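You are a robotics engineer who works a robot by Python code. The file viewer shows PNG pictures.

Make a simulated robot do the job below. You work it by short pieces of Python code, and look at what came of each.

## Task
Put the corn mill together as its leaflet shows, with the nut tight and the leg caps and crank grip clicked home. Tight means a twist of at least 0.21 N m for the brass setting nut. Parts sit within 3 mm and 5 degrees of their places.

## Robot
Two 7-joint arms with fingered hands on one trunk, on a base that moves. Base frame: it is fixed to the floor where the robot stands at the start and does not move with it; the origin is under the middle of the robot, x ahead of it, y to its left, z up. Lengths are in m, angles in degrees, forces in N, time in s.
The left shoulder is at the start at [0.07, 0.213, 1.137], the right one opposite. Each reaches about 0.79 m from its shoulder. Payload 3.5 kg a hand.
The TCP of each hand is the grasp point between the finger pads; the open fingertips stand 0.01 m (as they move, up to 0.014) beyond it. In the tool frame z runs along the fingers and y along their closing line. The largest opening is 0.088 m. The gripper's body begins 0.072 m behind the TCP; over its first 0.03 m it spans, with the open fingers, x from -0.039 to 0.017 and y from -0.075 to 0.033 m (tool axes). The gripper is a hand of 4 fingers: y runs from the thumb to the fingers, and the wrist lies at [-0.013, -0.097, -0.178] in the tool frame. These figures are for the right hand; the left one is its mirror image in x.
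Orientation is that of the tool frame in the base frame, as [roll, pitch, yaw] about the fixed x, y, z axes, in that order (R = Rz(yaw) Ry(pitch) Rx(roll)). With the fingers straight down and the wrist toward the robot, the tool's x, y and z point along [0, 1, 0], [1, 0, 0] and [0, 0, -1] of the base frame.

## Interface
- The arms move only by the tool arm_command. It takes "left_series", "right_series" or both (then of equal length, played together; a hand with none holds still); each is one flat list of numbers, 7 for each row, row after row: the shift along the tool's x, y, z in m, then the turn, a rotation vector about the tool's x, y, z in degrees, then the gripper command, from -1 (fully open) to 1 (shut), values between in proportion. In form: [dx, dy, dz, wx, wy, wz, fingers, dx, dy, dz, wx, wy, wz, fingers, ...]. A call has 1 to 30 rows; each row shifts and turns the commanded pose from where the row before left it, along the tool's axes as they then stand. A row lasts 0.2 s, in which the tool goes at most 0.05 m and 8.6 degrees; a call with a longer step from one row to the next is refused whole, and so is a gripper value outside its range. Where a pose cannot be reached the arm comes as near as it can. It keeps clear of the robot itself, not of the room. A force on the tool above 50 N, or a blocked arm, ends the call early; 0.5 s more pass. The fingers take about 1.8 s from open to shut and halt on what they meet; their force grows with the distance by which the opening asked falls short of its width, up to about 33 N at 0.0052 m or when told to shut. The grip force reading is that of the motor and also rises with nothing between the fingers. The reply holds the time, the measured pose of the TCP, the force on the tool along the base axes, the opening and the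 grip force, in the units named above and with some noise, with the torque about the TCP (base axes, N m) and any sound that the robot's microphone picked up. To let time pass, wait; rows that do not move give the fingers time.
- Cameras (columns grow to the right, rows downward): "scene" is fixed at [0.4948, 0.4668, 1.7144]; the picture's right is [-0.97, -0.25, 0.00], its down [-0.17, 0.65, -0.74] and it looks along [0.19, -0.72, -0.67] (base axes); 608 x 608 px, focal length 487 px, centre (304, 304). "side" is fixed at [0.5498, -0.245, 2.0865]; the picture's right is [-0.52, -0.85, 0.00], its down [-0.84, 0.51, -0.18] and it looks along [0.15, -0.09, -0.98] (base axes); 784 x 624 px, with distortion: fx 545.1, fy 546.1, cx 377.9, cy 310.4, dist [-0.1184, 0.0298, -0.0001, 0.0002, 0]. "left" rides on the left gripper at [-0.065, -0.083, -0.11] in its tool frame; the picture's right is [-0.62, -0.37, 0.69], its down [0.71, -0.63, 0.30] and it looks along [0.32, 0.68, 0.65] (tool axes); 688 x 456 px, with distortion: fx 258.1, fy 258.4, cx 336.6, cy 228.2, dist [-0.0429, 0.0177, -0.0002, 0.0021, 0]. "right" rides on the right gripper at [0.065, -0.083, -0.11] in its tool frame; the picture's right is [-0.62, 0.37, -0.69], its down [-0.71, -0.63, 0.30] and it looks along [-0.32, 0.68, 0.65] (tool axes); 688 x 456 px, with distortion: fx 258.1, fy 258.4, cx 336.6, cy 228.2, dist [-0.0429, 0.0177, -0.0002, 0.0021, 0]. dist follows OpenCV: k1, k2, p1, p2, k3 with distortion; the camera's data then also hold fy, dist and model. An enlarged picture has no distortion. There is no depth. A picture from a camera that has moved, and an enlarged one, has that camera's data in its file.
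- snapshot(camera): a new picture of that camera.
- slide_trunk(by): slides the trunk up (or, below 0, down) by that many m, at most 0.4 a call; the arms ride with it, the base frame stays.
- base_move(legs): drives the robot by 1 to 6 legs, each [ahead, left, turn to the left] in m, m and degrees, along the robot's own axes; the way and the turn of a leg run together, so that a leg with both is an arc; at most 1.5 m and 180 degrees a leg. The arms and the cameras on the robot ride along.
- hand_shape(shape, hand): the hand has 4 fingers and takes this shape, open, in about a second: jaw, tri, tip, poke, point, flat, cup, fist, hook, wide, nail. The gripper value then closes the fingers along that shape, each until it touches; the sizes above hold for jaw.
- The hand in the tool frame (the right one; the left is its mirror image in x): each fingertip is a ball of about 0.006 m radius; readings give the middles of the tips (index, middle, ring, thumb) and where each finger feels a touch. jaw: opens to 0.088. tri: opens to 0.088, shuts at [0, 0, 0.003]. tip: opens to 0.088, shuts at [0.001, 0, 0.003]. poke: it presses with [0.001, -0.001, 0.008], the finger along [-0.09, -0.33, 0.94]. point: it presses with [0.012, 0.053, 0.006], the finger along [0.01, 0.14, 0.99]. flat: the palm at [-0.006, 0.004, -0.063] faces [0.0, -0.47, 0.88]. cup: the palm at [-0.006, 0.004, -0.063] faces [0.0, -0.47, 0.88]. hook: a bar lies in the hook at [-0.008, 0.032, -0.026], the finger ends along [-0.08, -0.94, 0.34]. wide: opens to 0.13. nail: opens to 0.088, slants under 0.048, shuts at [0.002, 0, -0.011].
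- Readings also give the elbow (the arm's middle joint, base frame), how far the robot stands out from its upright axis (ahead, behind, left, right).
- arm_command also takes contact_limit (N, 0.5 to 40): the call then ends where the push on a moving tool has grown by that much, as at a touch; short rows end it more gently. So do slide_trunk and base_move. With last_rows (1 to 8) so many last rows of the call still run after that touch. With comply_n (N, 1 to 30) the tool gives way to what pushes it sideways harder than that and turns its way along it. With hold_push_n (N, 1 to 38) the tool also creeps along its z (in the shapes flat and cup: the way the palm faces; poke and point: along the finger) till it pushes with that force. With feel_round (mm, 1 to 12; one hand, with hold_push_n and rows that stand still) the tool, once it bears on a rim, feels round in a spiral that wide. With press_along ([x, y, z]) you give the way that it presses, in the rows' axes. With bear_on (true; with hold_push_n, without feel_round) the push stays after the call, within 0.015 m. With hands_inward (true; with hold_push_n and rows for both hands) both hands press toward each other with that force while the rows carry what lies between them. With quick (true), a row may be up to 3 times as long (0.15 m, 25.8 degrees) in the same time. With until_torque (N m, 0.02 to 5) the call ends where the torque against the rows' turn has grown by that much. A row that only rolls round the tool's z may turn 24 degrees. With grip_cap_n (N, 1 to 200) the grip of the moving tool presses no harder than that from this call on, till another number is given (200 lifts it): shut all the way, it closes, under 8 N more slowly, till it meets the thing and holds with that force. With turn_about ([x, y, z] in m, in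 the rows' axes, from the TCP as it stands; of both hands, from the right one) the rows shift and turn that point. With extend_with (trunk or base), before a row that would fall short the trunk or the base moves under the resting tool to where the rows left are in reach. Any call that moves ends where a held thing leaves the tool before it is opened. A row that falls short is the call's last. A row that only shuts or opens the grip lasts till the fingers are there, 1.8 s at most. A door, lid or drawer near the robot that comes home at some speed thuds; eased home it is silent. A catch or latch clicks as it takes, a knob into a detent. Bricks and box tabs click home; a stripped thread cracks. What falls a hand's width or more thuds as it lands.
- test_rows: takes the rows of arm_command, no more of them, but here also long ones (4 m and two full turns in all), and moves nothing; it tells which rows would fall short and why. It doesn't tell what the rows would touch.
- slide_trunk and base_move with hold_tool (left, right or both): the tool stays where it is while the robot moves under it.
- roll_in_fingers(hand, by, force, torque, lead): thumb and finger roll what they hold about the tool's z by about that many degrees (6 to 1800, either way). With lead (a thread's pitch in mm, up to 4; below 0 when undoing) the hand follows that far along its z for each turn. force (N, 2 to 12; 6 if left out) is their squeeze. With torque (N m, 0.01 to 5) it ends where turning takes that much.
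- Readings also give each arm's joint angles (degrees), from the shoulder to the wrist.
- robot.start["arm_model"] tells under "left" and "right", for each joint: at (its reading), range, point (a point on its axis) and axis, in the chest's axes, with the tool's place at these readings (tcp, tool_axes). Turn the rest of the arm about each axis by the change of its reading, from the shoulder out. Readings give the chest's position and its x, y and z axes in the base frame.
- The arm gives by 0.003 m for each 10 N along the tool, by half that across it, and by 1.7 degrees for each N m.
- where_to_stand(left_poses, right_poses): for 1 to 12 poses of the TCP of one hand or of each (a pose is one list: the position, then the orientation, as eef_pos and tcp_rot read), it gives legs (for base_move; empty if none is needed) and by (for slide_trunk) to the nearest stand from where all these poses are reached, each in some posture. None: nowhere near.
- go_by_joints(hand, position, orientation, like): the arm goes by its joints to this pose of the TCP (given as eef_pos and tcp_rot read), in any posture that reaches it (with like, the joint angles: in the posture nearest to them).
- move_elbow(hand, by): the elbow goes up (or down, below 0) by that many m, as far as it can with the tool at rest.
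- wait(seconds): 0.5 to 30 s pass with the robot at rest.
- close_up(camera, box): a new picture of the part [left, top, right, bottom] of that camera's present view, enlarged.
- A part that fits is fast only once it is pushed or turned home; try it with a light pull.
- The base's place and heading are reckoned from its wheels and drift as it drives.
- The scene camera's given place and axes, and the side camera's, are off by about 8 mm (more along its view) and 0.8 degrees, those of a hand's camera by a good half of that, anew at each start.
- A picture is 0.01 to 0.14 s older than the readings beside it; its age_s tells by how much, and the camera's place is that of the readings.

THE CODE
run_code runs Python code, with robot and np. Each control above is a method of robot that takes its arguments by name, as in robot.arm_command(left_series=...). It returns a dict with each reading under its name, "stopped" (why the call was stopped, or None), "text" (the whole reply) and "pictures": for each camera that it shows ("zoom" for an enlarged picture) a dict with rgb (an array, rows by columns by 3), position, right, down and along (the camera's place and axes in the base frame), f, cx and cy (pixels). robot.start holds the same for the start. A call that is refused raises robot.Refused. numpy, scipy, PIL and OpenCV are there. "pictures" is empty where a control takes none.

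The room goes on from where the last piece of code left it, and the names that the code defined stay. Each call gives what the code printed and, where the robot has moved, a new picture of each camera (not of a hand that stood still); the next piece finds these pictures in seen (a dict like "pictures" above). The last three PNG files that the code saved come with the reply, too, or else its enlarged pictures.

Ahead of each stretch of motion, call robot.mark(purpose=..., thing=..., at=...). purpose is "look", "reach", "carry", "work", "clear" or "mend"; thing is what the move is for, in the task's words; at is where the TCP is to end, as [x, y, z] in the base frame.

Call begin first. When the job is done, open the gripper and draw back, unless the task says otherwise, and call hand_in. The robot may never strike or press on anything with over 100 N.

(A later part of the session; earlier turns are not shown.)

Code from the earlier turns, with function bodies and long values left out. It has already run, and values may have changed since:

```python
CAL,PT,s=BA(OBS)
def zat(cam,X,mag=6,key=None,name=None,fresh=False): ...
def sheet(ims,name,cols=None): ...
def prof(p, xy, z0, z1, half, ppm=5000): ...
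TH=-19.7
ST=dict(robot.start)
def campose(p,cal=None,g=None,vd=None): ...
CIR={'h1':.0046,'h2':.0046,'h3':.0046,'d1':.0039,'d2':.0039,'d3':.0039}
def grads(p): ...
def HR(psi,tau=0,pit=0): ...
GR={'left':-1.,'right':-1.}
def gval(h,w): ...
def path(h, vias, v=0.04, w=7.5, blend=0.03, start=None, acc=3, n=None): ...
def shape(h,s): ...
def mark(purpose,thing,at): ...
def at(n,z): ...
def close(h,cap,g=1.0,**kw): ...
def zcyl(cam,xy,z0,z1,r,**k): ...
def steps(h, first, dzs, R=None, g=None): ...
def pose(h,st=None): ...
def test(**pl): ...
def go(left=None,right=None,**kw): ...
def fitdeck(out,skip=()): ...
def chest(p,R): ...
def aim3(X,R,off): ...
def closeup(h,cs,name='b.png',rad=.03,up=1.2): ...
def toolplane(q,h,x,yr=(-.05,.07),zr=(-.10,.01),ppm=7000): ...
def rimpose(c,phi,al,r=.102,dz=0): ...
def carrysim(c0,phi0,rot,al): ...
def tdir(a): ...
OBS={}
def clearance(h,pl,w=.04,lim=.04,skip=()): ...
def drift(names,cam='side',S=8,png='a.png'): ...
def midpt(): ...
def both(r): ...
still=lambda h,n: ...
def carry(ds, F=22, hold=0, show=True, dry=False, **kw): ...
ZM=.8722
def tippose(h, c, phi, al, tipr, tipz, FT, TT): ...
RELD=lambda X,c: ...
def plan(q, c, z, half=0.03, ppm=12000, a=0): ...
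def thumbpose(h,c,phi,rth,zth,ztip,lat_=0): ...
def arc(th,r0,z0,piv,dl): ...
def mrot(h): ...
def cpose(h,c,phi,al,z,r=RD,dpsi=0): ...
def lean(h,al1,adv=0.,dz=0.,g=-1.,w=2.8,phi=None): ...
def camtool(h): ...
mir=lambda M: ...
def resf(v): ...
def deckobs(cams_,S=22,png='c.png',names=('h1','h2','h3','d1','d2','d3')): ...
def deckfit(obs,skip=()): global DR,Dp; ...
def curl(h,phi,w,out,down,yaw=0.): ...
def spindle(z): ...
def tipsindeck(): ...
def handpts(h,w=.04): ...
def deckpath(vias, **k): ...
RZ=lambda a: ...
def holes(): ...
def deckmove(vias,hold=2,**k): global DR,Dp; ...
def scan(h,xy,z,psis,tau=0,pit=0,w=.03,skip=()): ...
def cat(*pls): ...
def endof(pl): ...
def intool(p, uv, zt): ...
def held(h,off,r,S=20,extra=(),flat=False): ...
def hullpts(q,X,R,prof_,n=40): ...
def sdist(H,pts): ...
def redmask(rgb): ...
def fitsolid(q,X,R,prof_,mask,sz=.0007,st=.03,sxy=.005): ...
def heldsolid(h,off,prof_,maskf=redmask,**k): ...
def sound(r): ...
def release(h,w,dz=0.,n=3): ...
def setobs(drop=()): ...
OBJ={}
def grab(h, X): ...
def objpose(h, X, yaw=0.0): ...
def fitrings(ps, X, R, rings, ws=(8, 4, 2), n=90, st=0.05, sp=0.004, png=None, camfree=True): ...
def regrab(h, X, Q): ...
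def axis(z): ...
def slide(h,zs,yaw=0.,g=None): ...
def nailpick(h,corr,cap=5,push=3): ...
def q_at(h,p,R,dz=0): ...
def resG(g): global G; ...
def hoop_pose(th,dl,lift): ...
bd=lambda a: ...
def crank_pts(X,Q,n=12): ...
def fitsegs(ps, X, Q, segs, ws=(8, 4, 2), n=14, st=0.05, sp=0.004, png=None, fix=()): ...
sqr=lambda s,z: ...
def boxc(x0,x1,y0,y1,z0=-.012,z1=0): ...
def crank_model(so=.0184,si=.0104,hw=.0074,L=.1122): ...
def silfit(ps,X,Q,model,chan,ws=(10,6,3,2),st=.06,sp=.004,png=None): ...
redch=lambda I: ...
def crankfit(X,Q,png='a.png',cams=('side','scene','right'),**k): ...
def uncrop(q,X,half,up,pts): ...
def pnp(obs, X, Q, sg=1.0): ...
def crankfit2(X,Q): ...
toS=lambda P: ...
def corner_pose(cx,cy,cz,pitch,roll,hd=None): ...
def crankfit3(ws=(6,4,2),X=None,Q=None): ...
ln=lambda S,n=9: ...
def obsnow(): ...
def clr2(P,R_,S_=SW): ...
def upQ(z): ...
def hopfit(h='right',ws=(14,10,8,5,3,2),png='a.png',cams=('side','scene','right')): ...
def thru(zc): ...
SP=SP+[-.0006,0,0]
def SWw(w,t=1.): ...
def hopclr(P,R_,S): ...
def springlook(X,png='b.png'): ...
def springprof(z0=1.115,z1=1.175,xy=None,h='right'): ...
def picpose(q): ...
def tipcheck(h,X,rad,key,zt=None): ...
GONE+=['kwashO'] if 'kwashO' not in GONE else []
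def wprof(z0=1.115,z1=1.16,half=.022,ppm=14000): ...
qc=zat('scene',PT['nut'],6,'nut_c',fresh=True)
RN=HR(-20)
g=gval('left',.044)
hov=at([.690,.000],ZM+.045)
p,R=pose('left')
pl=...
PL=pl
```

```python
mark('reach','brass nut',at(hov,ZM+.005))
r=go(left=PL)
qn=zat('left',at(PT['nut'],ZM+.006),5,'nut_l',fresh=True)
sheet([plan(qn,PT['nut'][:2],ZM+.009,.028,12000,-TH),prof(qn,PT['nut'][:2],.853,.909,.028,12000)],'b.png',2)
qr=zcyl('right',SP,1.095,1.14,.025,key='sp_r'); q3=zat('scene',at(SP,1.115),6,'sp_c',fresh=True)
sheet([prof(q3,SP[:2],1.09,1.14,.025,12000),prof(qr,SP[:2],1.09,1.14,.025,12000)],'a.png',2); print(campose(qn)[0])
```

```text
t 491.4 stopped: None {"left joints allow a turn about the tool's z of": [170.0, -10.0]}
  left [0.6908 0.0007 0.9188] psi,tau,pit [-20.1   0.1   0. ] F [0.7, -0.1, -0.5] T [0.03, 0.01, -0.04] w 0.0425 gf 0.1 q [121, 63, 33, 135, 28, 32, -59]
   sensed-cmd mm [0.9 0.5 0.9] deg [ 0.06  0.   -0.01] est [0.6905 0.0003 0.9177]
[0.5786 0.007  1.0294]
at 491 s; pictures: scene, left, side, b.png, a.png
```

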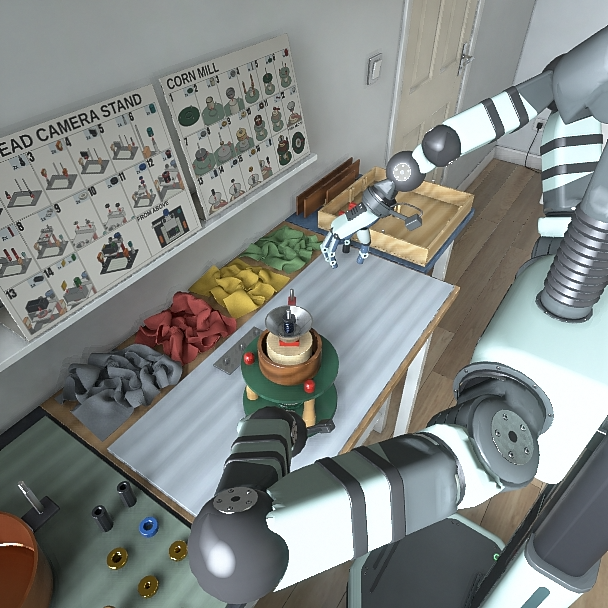

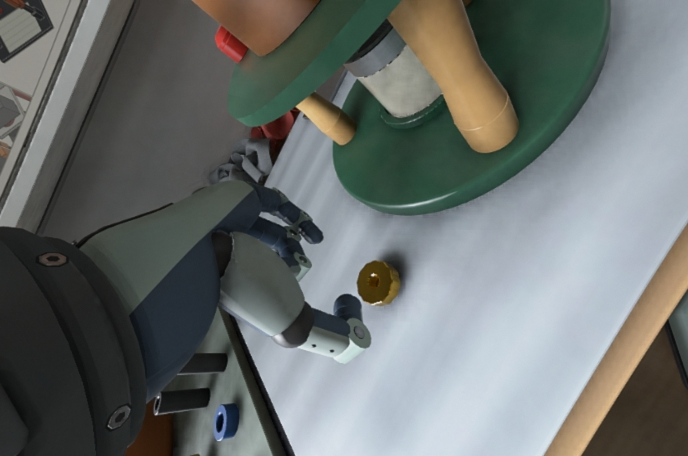

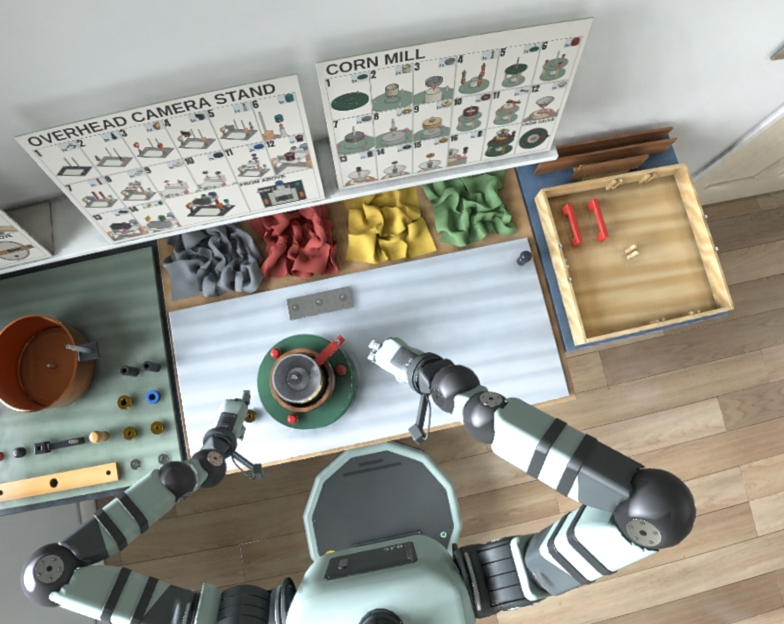

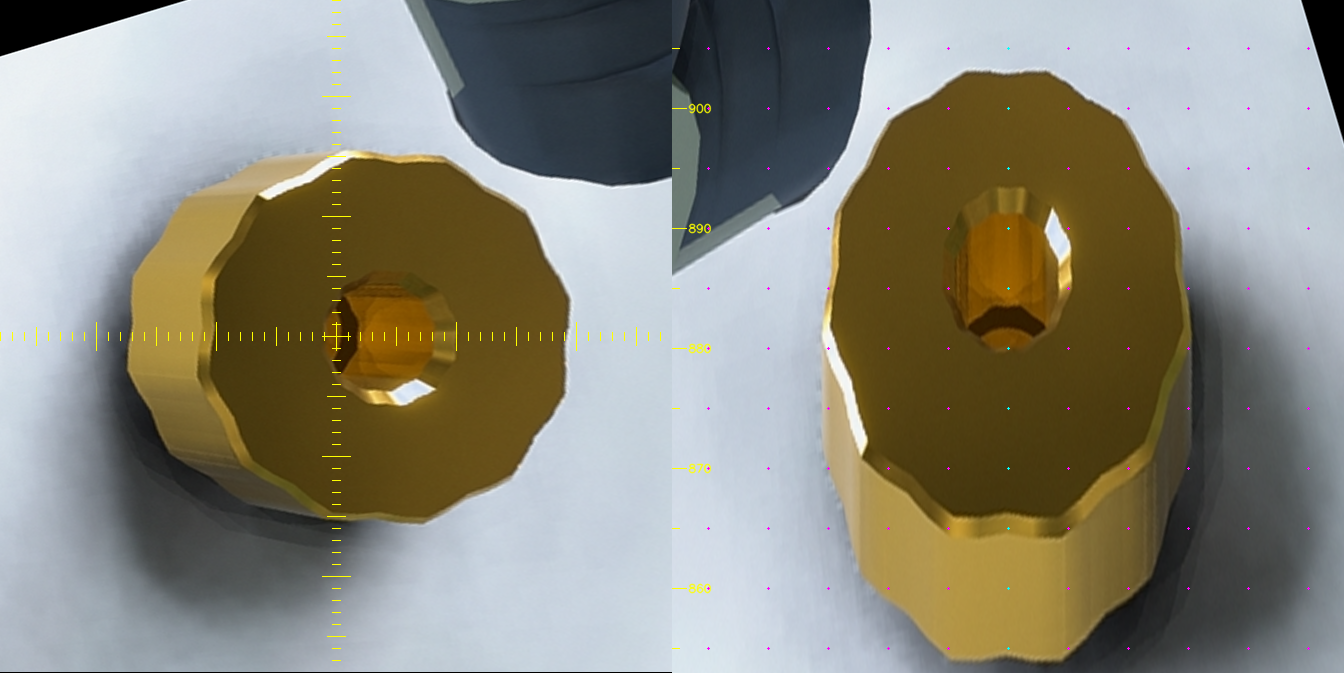

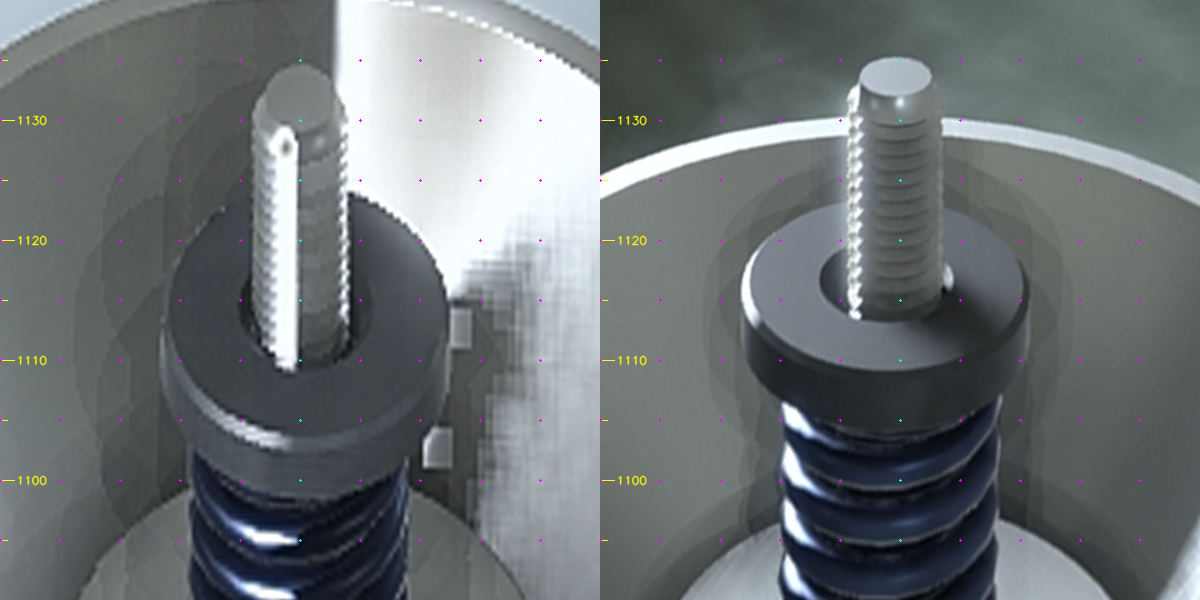

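```python
print(ST['right_fingertips'],ST['right_width'])
pp,Rp=picpose(qn); print(pp,pose('left')[0])
shape('left','tri')
p,R=pose('left'); XN=np.array([.6899,.0005,ZM+.012]); g=gval('left',.043)
tgt=aim3(at(XN,ZM+.0078),RN,[.0015,0,.003]); print(tgt)
pl=path('left',[((p+tgt)/2+[0,0,.004],RN,g),(tgt+[0,0,.002],RN,g)],v=.007,n=8,acc=2)
print([(np.round(a[0],4).tolist(),round(a[2],2)) for a in pl[0]])
r=go(left=pl); print(r['left_fingertips'])
q,XL,rel,mid=tipcheck('left',XN,.015,'nut2')
```

```text
[[0.0082, 0.0252, 0.0041], [-0.0072, 0.0258, 0.0024], [-0.0209, -0.0062, -0.0453], [0.0004, -0.0276, 0.0031]] 0.039
[0.691  0.0003 0.9174] [0.6905 0.0003 0.9177]
left tri 0.0806 [[-0.0075, 0.0493, 0.0028], [0.008, 0.0464, 0.0035], [0.0205, -0.0064, -0.0475], [-0.001, -0.0486, 0.0004]] None
[ 0.6889 -0.0007  0.883 ]
[([0.6904, 0.0002, 0.9154], -0.82), ([0.6901, 0.0, 0.9107], -0.46), ([0.6898, -0.0001, 0.906], -0.11), ([0.6896, -0.0003, 0.9014], 0.02), ([0.6894, -0.0004, 0.8967], 0.02), ([0.6892, -0.0005, 0.892], 0.02), ([0.689, -0.0006, 0.8873], 0.02), ([0.6889, -0.0007, 0.885], 0.02)]
t 494.7 stopped: None {"left joints allow a turn about the tool's z of": [170.0, -10.0]}
  left [0.6877 0.0007 0.8842] psi,tau,pit [-20.1   0.1   0. ] F [0.4, 0.3, 0.0] T [-0.02, -0.02, 0.01] w 0.043 gf 0.1 q [113, 61, 32, 132, 19, 36, -65]
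   sensed-cmd mm [-0.7  0.9 -1.3] deg [ 0.1  -0.05 -0.03] est [ 0.6887 -0.0004  0.8846]
[[-0.0075, 0.0285, 0.0029], [0.0065, 0.0272, 0.0038], [0.0213, -0.006, -0.0451], [0.0002, -0.0277, 0.002]]
seen [0.6909 0.0011 0.8842] in tool [ 2.4  0.8 -0.9] tips mid [-3.6  0.4  2.4]
at 495 s; pictures: scene, left, side, b.png
```

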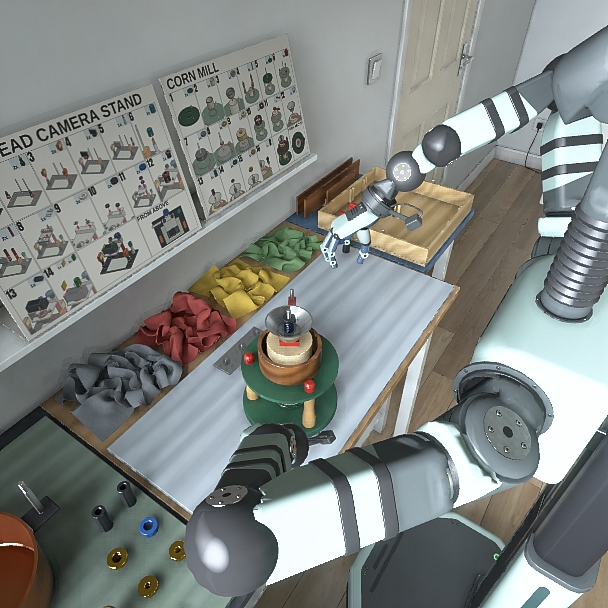

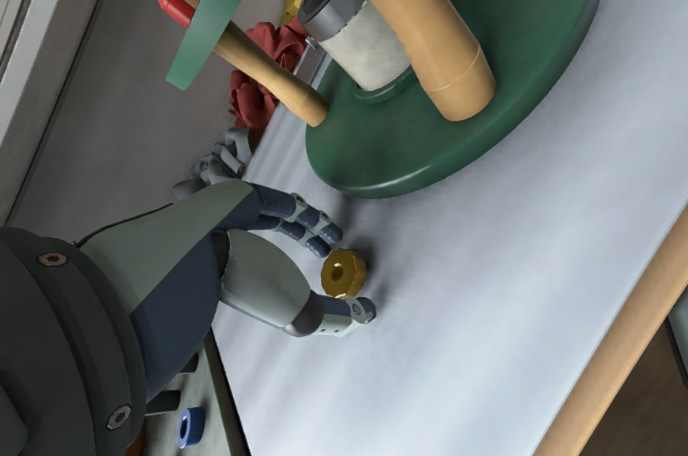

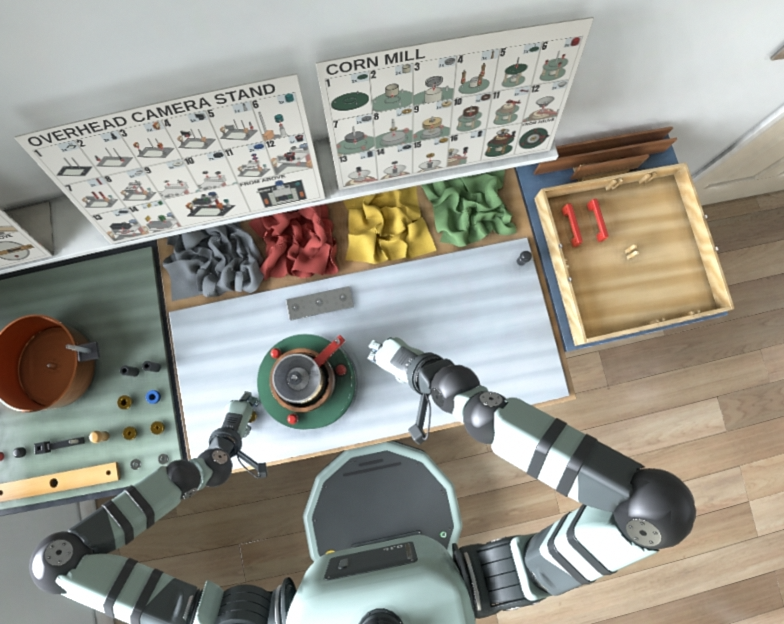

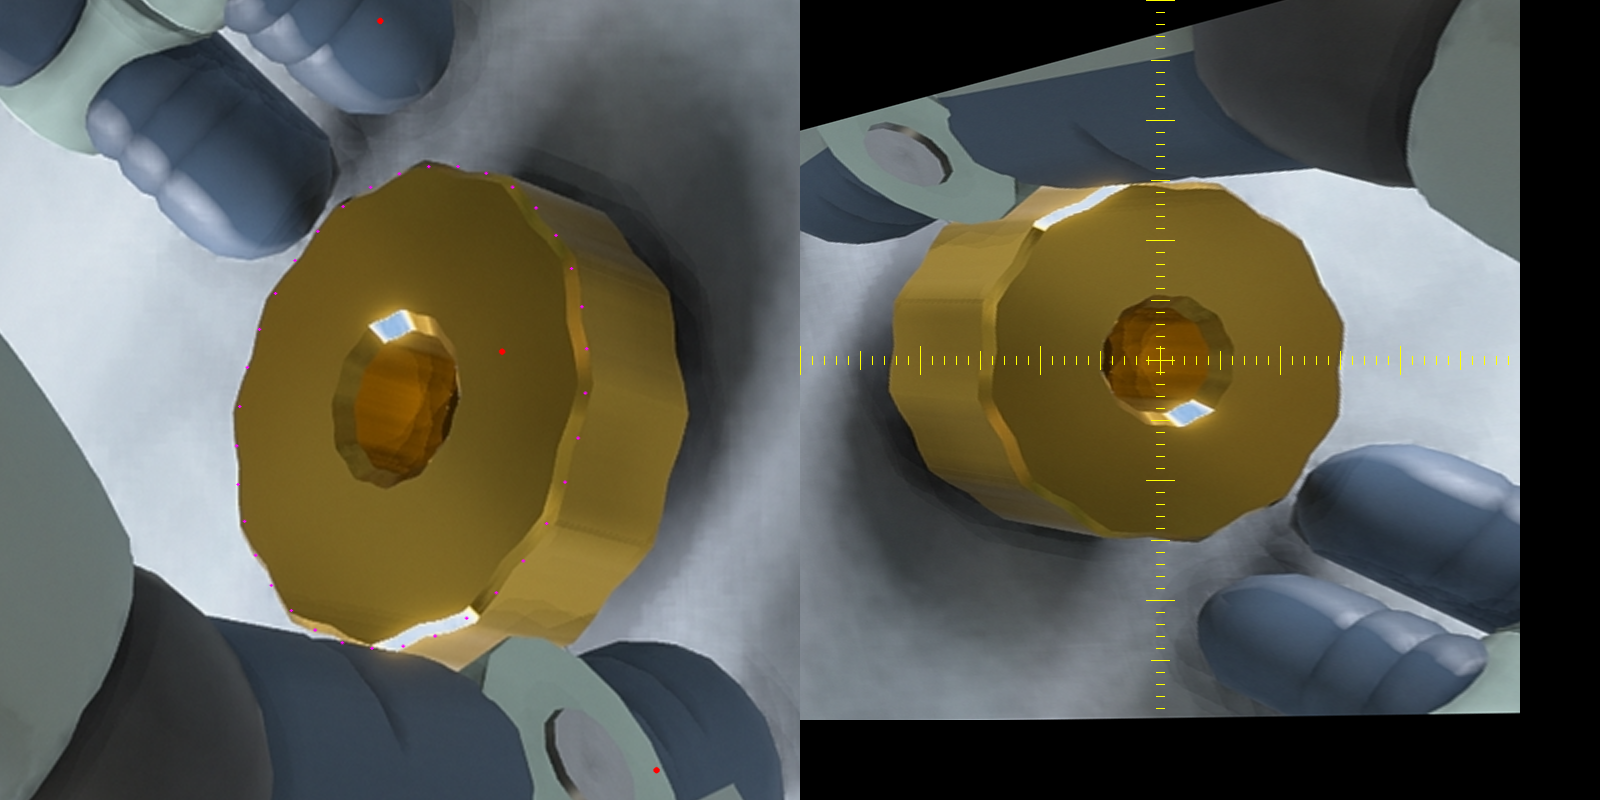

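```python
p,R=pose('left'); d=R@np.array([.0023,.001,0])+[0,0,-.0022]
r=go(left=([(p+d,R,GR['left'])],(p,R)),show=False)
r=close('left',12)
q,XL,rel,mid=tipcheck('left',XN,.015,'nut3'); print(r.get('left_touch'))
```

```text
t 496.9 stopped: None {'left_mean force': [0.19, -0.22, 0.22], 'left_touch': [[-0.005, 0.0128, 0.0034], [0.0072, 0.0127, 0.0031], None, [0.0009, -0.0138, 0.0015]], "left joints allow a turn about the tool's z of": [180.0, -10.0]}
  left [0.69   0.0007 0.8827] psi,tau,pit [-20.1   0.1   0. ] F [0.1, 0.7, -0.5] T [-0.01, -0.02, 0.0] w 0.0233 gf 12.3 q [113, 61, 32, 131, 19, 35, -66]
   tips [[-0.0069, 0.0161, 0.0024], [0.0071, 0.0165, 0.0026], [0.0211, -0.0062, -0.0501], [0.0012, -0.018, 0.0019]]
seen [0.6929 0.0005 0.8842] in tool [ 0.9  1.1 -2.4] tips mid [-2.8 -0.9  2.2]
[[-0.005, 0.0128, 0.0034], [0.0072, 0.0127, 0.0031], None, [0.0009, -0.0138, 0.0015]]
at 497 s; pictures: scene, left, side, b.png
```

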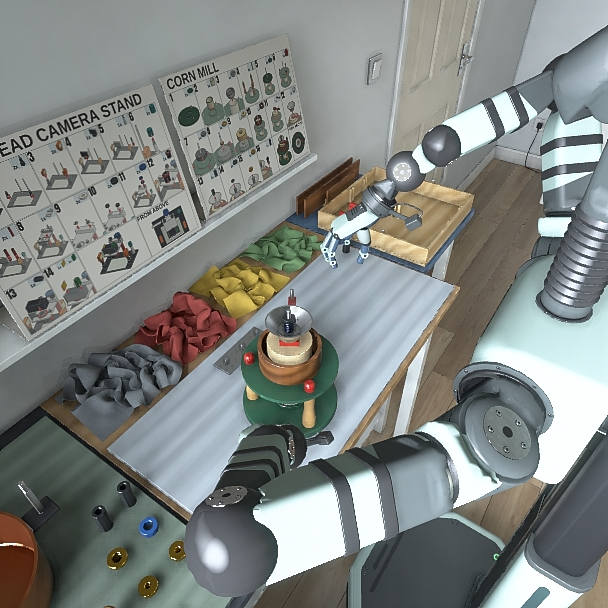

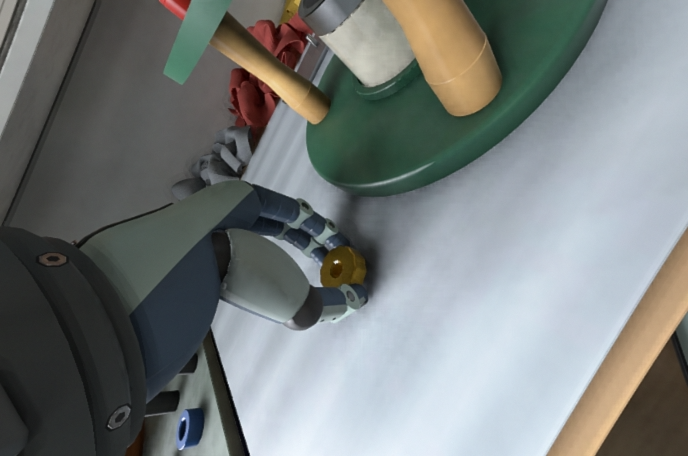

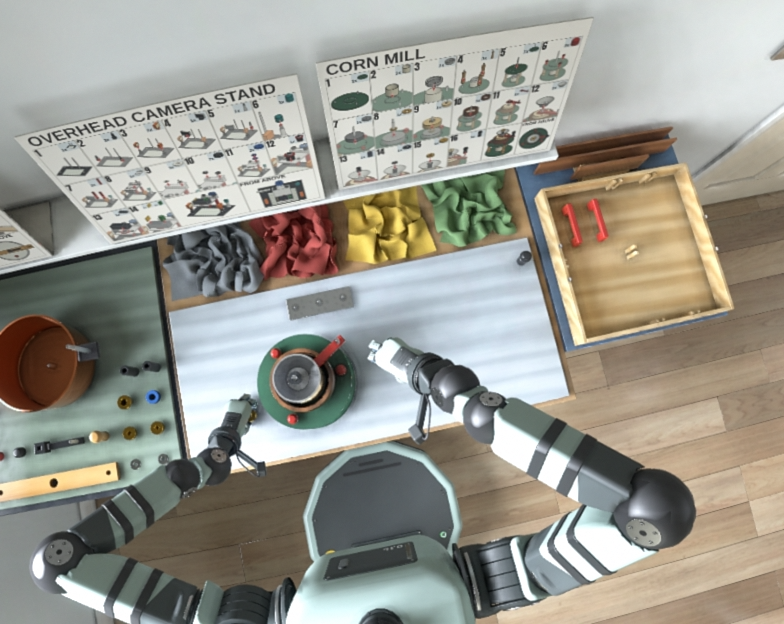

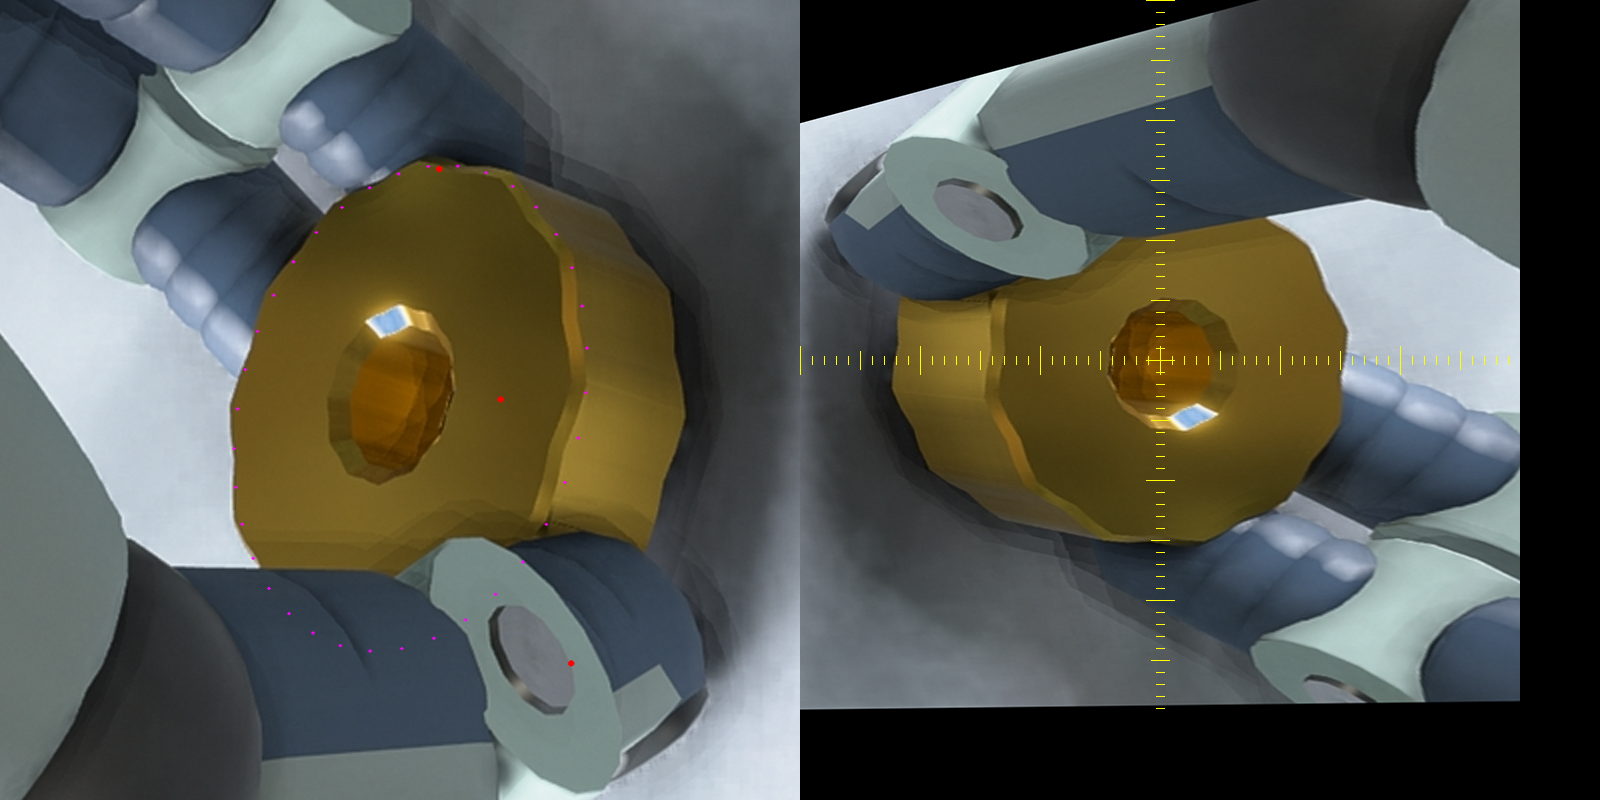

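```python
p,R=pose('left'); OBJ['left']=(np.array([.001,.0007,-.002]),R.T.copy()); YN=-15
tp,tR=objpose('left',axis(1.1325+.012+.006),YN); print(tp,q_at('left',tp,tR))
up=[(p+[0,0,d],R,1.) for d in(.004,.014)]
pl2=path('left',[(at(p+[0,.003,0],1.08),None,1.),(at([.686,-.06],1.18),tR,1.),(tp+[0,0,.025],tR,1.),(tp+[0,0,.008],tR,1.)],v=.04,blend=.04,start=up[-1][:2],acc=3)
pl=(up+pl2[0]+[(tp+[0,0,.003],tR,1.),(tp,tR,1.)],(p,R)); print(len(pl[0]),[np.round(a[0],3).tolist() for a in pl[0]])
GONE+=['nut']; obsnow(); print(clearance('left',pl,.03))
mark('carry','brass nut',tp-[0,0,.007])
r=go(left=pl)
q,qr=wprof(1.115,1.165,.024,13000)
```

```text
[ 0.6785 -0.1522  1.1485] [146, 33, 57, 122, 44, -9, -32]
16 [[0.691, 0.001, 0.886], [0.691, 0.001, 0.896], [0.691, 0.001, 0.91], [0.691, 0.001, 0.936], [0.691, 0.002, 0.976], [0.691, 0.003, 1.016], [0.691, 0.002, 1.056], [0.69, -0.008, 1.095], [0.688, -0.028, 1.129], [0.687, -0.051, 1.161], [0.684, -0.087, 1.177], [0.681, -0.127, 1.175], [0.679, -0.152, 1.17], [0.679, -0.152, 1.156], [0.679, -0.152, 1.151], [0.679, -0.152, 1.148]]
{'deck': (0.02, 2, 2), 'spin': (0.012, 16, 4), 'hopm': (0.032, 16, 0)}
t 501.2 stopped: None {'left_touch': [[-0.0051, 0.0115, 0.0032], [0.0065, 0.0117, 0.0025], None, [0.0014, -0.0147, 0.0018]], "left joints allow a turn about the tool's z of": [170.0, -100.0]}
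  left [ 0.6787 -0.1539  1.1494] psi,tau,pit [-35.    0.3   0.2] F [0.0, 0.5, -1.1] T [0.01, 0.01, 0.01] w 0.0217 gf 11.4 q [146, 34, 59, 122, 45, -9, -32]
   sensed-cmd mm [-0.1 -1.1  0.6] deg [ 0.23 -0.03  0.04] est [ 0.6785 -0.1528  1.1489]
[-0.3059 -0.9521] [ 0.6003 -0.7998]
at 501 s; pictures: scene, left, side, b.png
```

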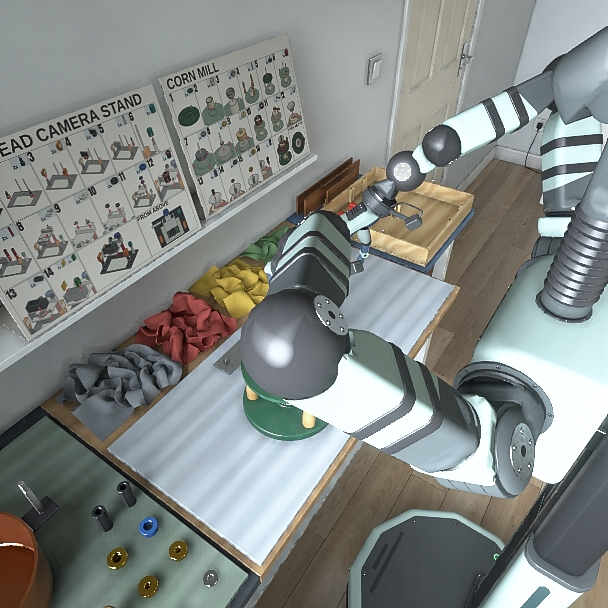

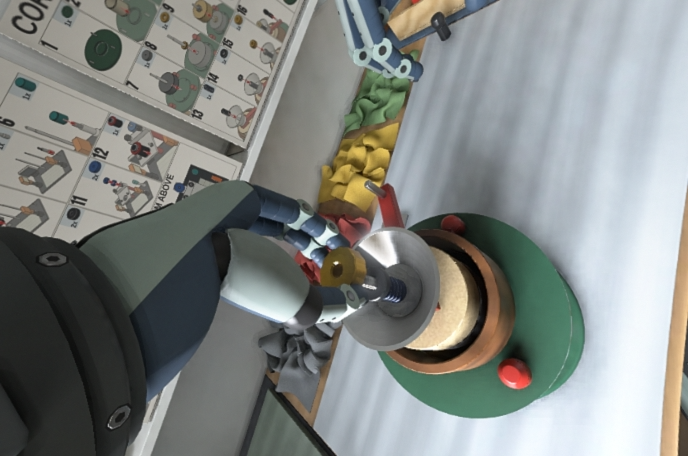

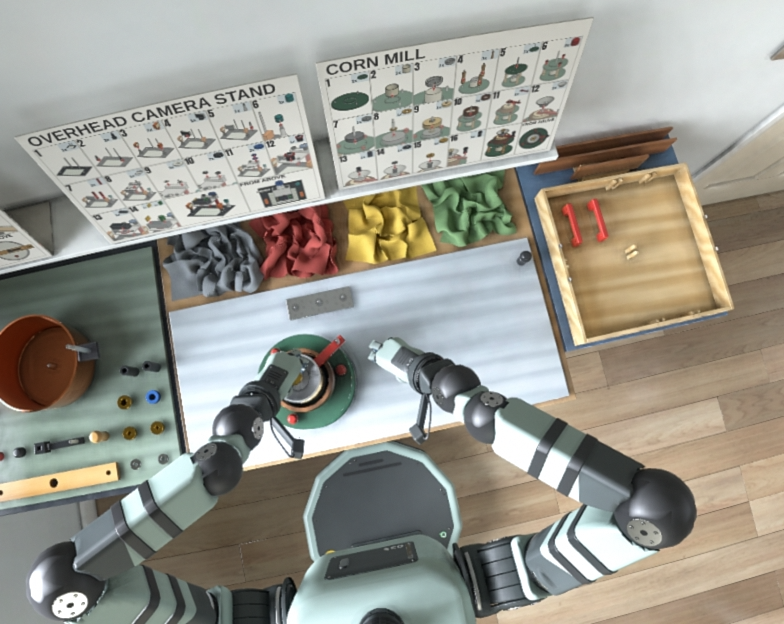

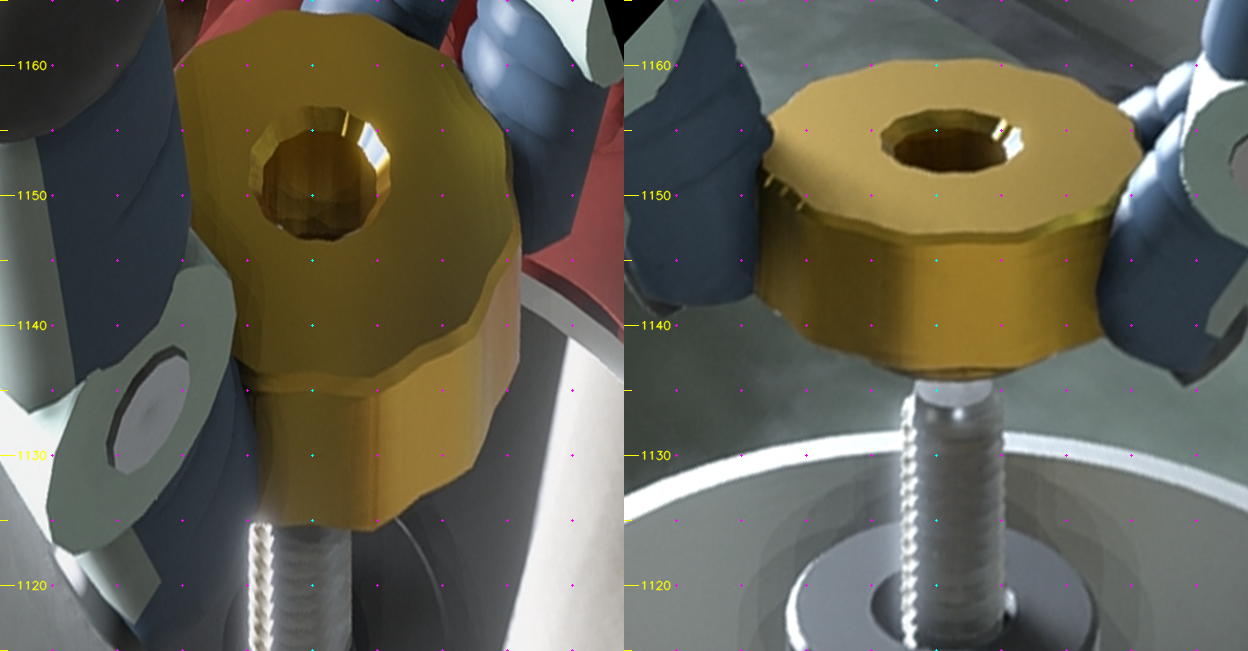

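```python
p,R=pose('left'); d=np.array([.0017,.0013,0])
r=go(left=([(p+d*.8+[0,0,-.002],R,1.),(p+d+[0,0,-.0045],R,1.)],(p,R)))
q,qr=wprof(1.112,1.162,.024,13000)
```

```text
t 502.0 stopped: None {'left_touch': [[-0.0049, 0.0125, 0.0026], [0.0065, 0.012, 0.003], None, [0.0006, -0.0152, 0.0011]], "left joints allow a turn about the tool's z of": [170.0, -100.0]}
  left [ 0.6803 -0.1517  1.1453] psi,tau,pit [-35.    0.3   0.2] F [0.0, 0.3, -0.6] T [0.0, 0.02, -0.01] w 0.0217 gf 11.8 q [145, 34, 58, 123, 45, -8, -32]
   sensed-cmd mm [-0.2 -0.2  0.1] deg [ 0.16 -0.03  0.06] est [ 0.6801 -0.1515  1.1444]
[-0.3155 -0.9489] [ 0.6004 -0.7997]
at 502 s; pictures: scene, left, side, b.png
```

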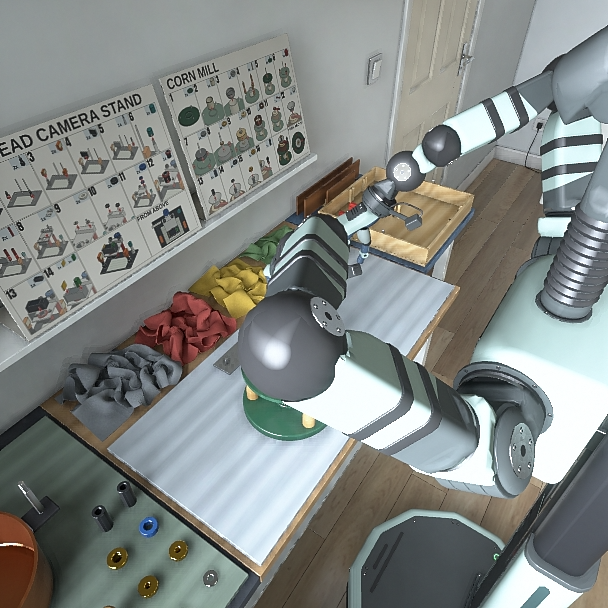

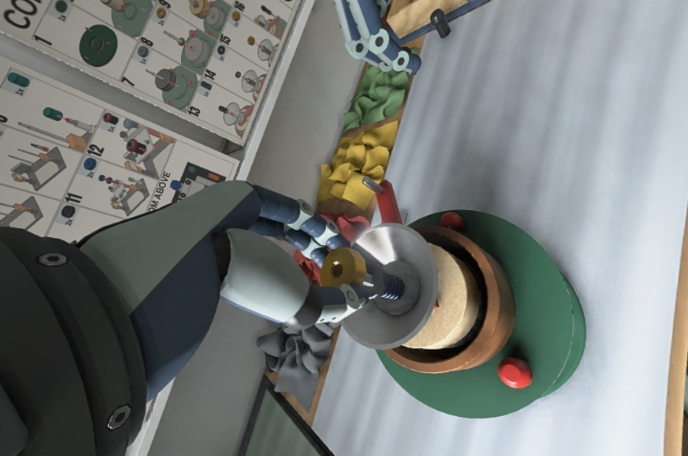

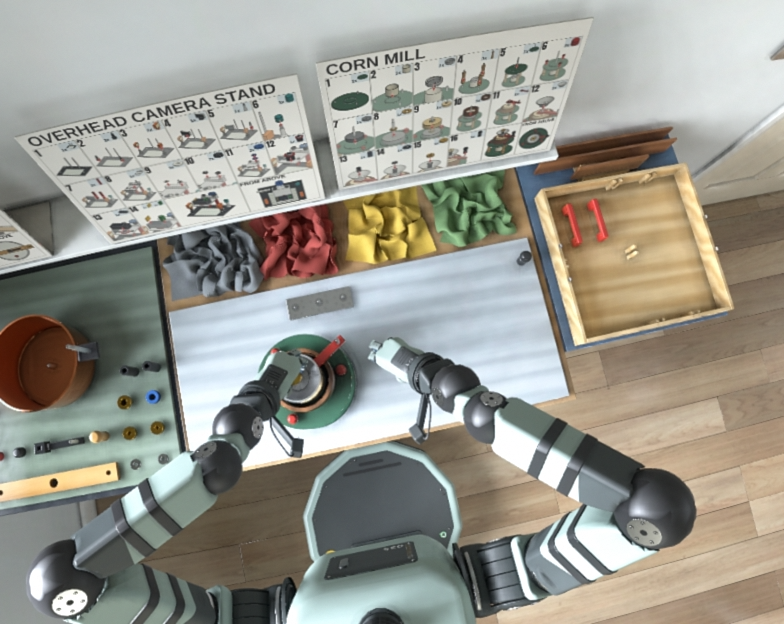

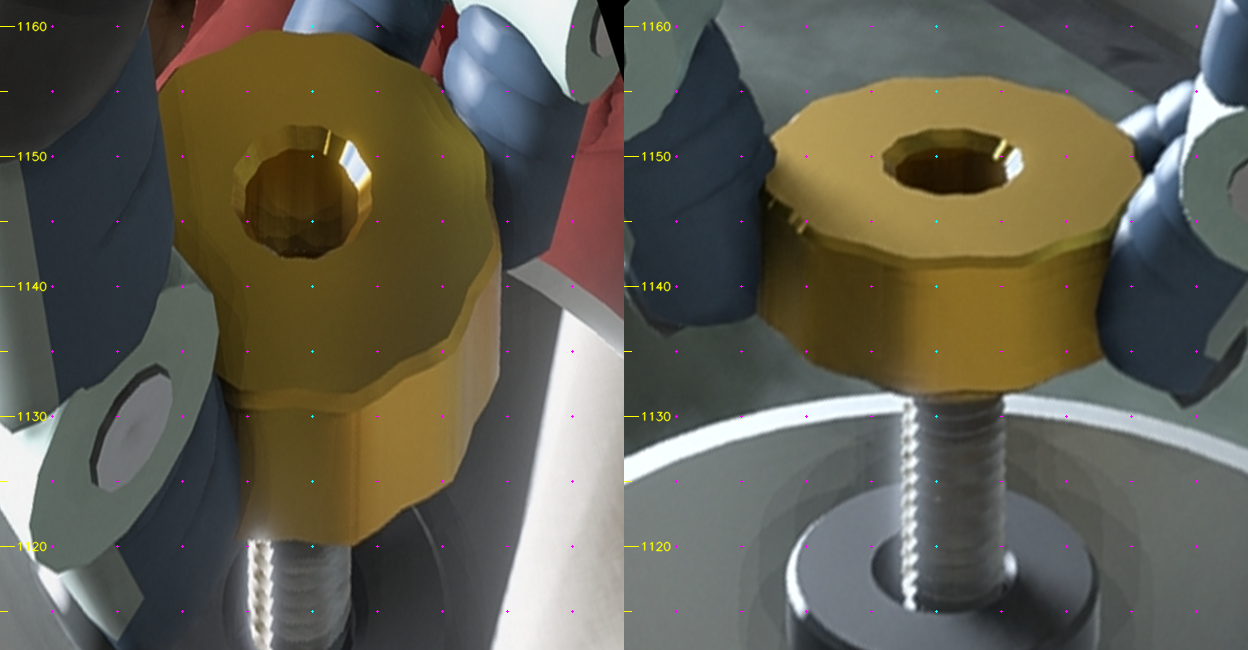

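```python
p,R=pose('left')
pl=steps('left',p-[0,0,.0015],[.0015,.001,.001,.001,.001,.001,.001])
r=go(left=pl,contact_limit=3); print(r['text'][-400:])
q,qr=wprof(1.108,1.158,.024,13000)
```

```text
t 503.9 stopped: None {'left_touch': [[-0.006, 0.0118, 0.0036], [0.0069, 0.012, 0.003], None, [0.0008, -0.0143, 0.0023]], "left joints allow a turn about the tool's z of": [170.0, -110.0]}
  left [ 0.6793 -0.1506  1.1353] psi,tau,pit [-35.    0.3   0.2] F [-0.1, -0.5, -0.1] T [-0.05, 0.02, -0.05] w 0.0217 gf 12.3 q [144, 35, 58, 124, 44, -7, -32]
   sensed-cmd mm [-0.6  1.3 -0.2] deg [ 0.11 -0.04  0.08] est [ 0.6799 -0.1512  1.1353]
34.3, 126.7, 21.5, -13.3, -38.0]
right_elbow: [0.2785, -0.461, 1.4555]
left joints allow a turn about the tool's z of: [170.0, -110.0]
trunk travel left (down, up): [-0.781, 0.059]
robot x, y, heading: [0.2343, -0.0723, -20.2]
stands out: [0.495, 0.265, 0.433, 0.426]
chest position: [0.2353, -0.0708, 1.2171]
chest axes: [[0.9392, -0.3435, -0.0027], [0.3435, 0.9392, 0.0002], [0.0025, -0.0011, 1.0]]
[-0.3284 -0.9445] [ 0.6003 -0.7998]
at 504 s; pictures: scene, left, side, b.png
```

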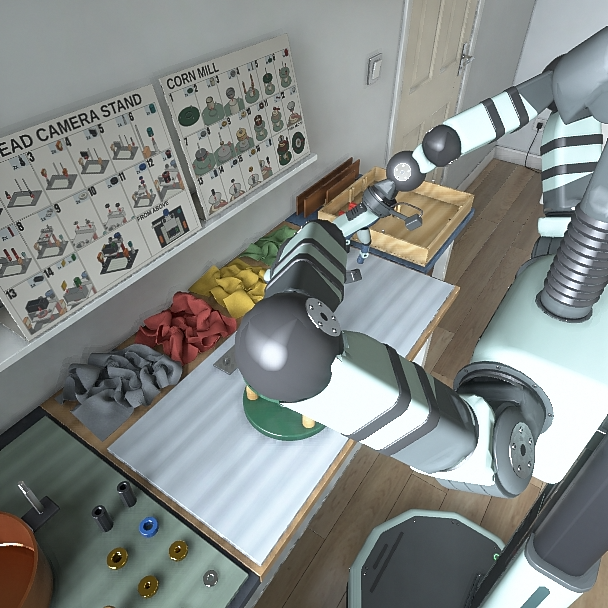

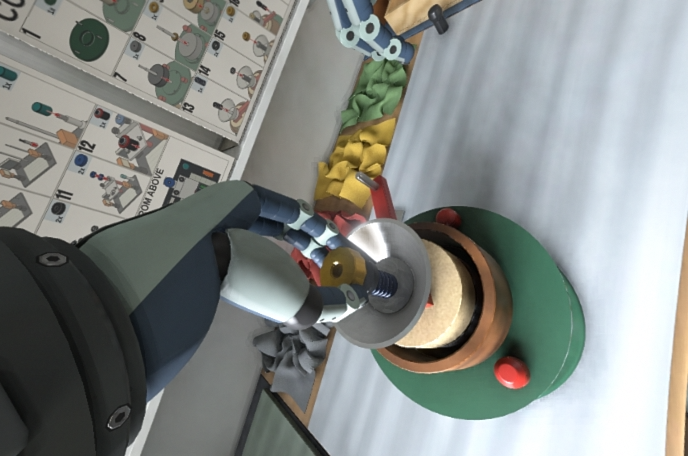

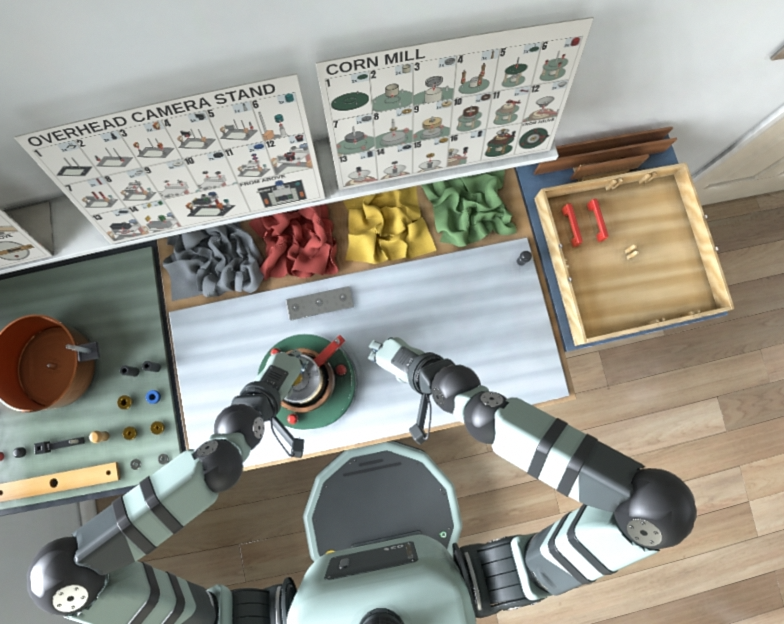

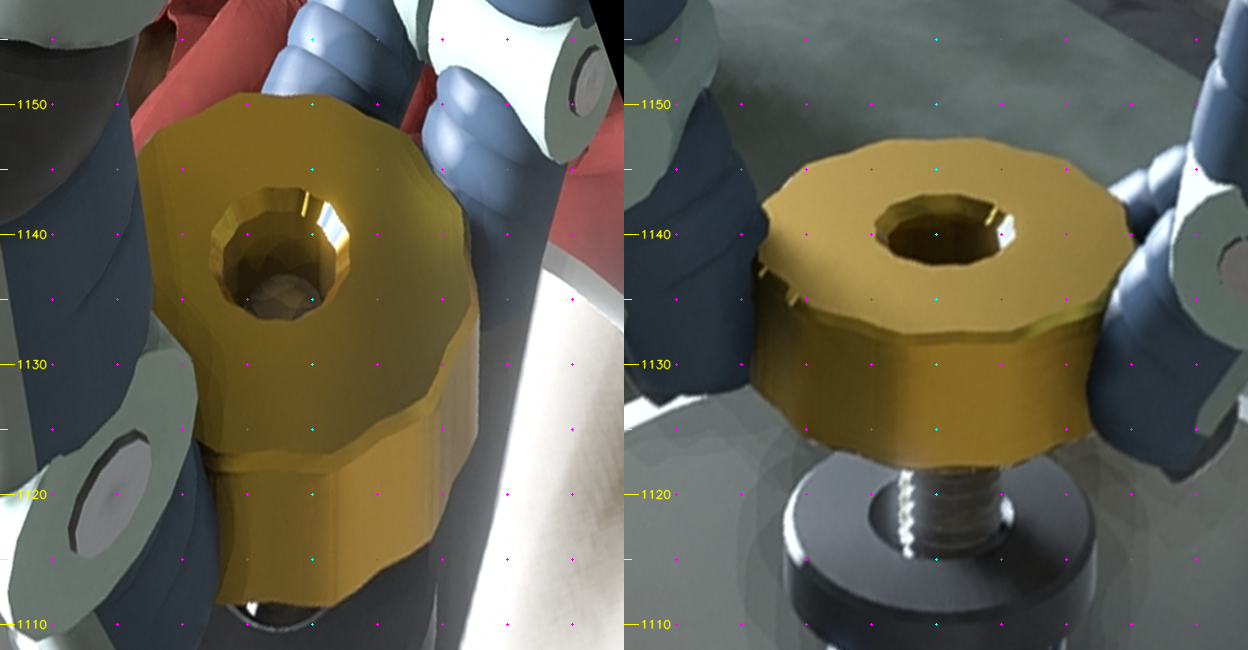

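```python
p,R=pose('left')
pl=steps('left',p-[0,0,.001],[.001]*13)
r=go(left=pl,contact_limit=3); print(r['text'][:300])
q,qr=wprof(1.10,1.15,.024,13000)
```

```text
t 505.9 stopped: stopped in row 7 (left hand): the force on the tool changed by as much as was asked; the commanded pose now lies on the row's line, as far along as the tool got {'left_touch': [[-0.0053, 0.0115, 0.003], [0.0062, 0.0139, 0.0025], None, [0.0008, -0.0152, 0.0021]], "left joints allow a turn about the tool's z of": [170.0, -110.0]}
  left [ 0.6805 -0.1528  1.1321] psi,tau,pit [-35.    0.3   0.2] F [0.8, -1.3, 0.2] T [-0.05, -0.01, -0.03] w 0.0218 gf 12.2 q [144, 34, 57, 124, 44, -6, -32]
   sensed-cmd mm [ 0.6 -0.8  9.8] deg [0.11 0.02 0.03] est [ 0.6802 -0.1516  1.1311]
t: 505.9
left_eef_pos: [0.6805, -0.1528, 1.1321]
left_tcp_rot: [-179.8, -0.3, 35.3]
left_wrist_force: [0.8, -1.3, 0.2]
left_wrist_torque: [-0.05, -0.01, -0.03]
left_width: 0.0218
left_finger_force: 12.2
left_shape: tri
left_fingertips: [[-0.007, 0.0155, 0.0025], [0.006, 0.0159, 0.003], [0.0206, -0.0
[-0.3224 -0.9466] [ 0.6011 -0.7992]
at 506 s; pictures: scene, left, side, b.png
```

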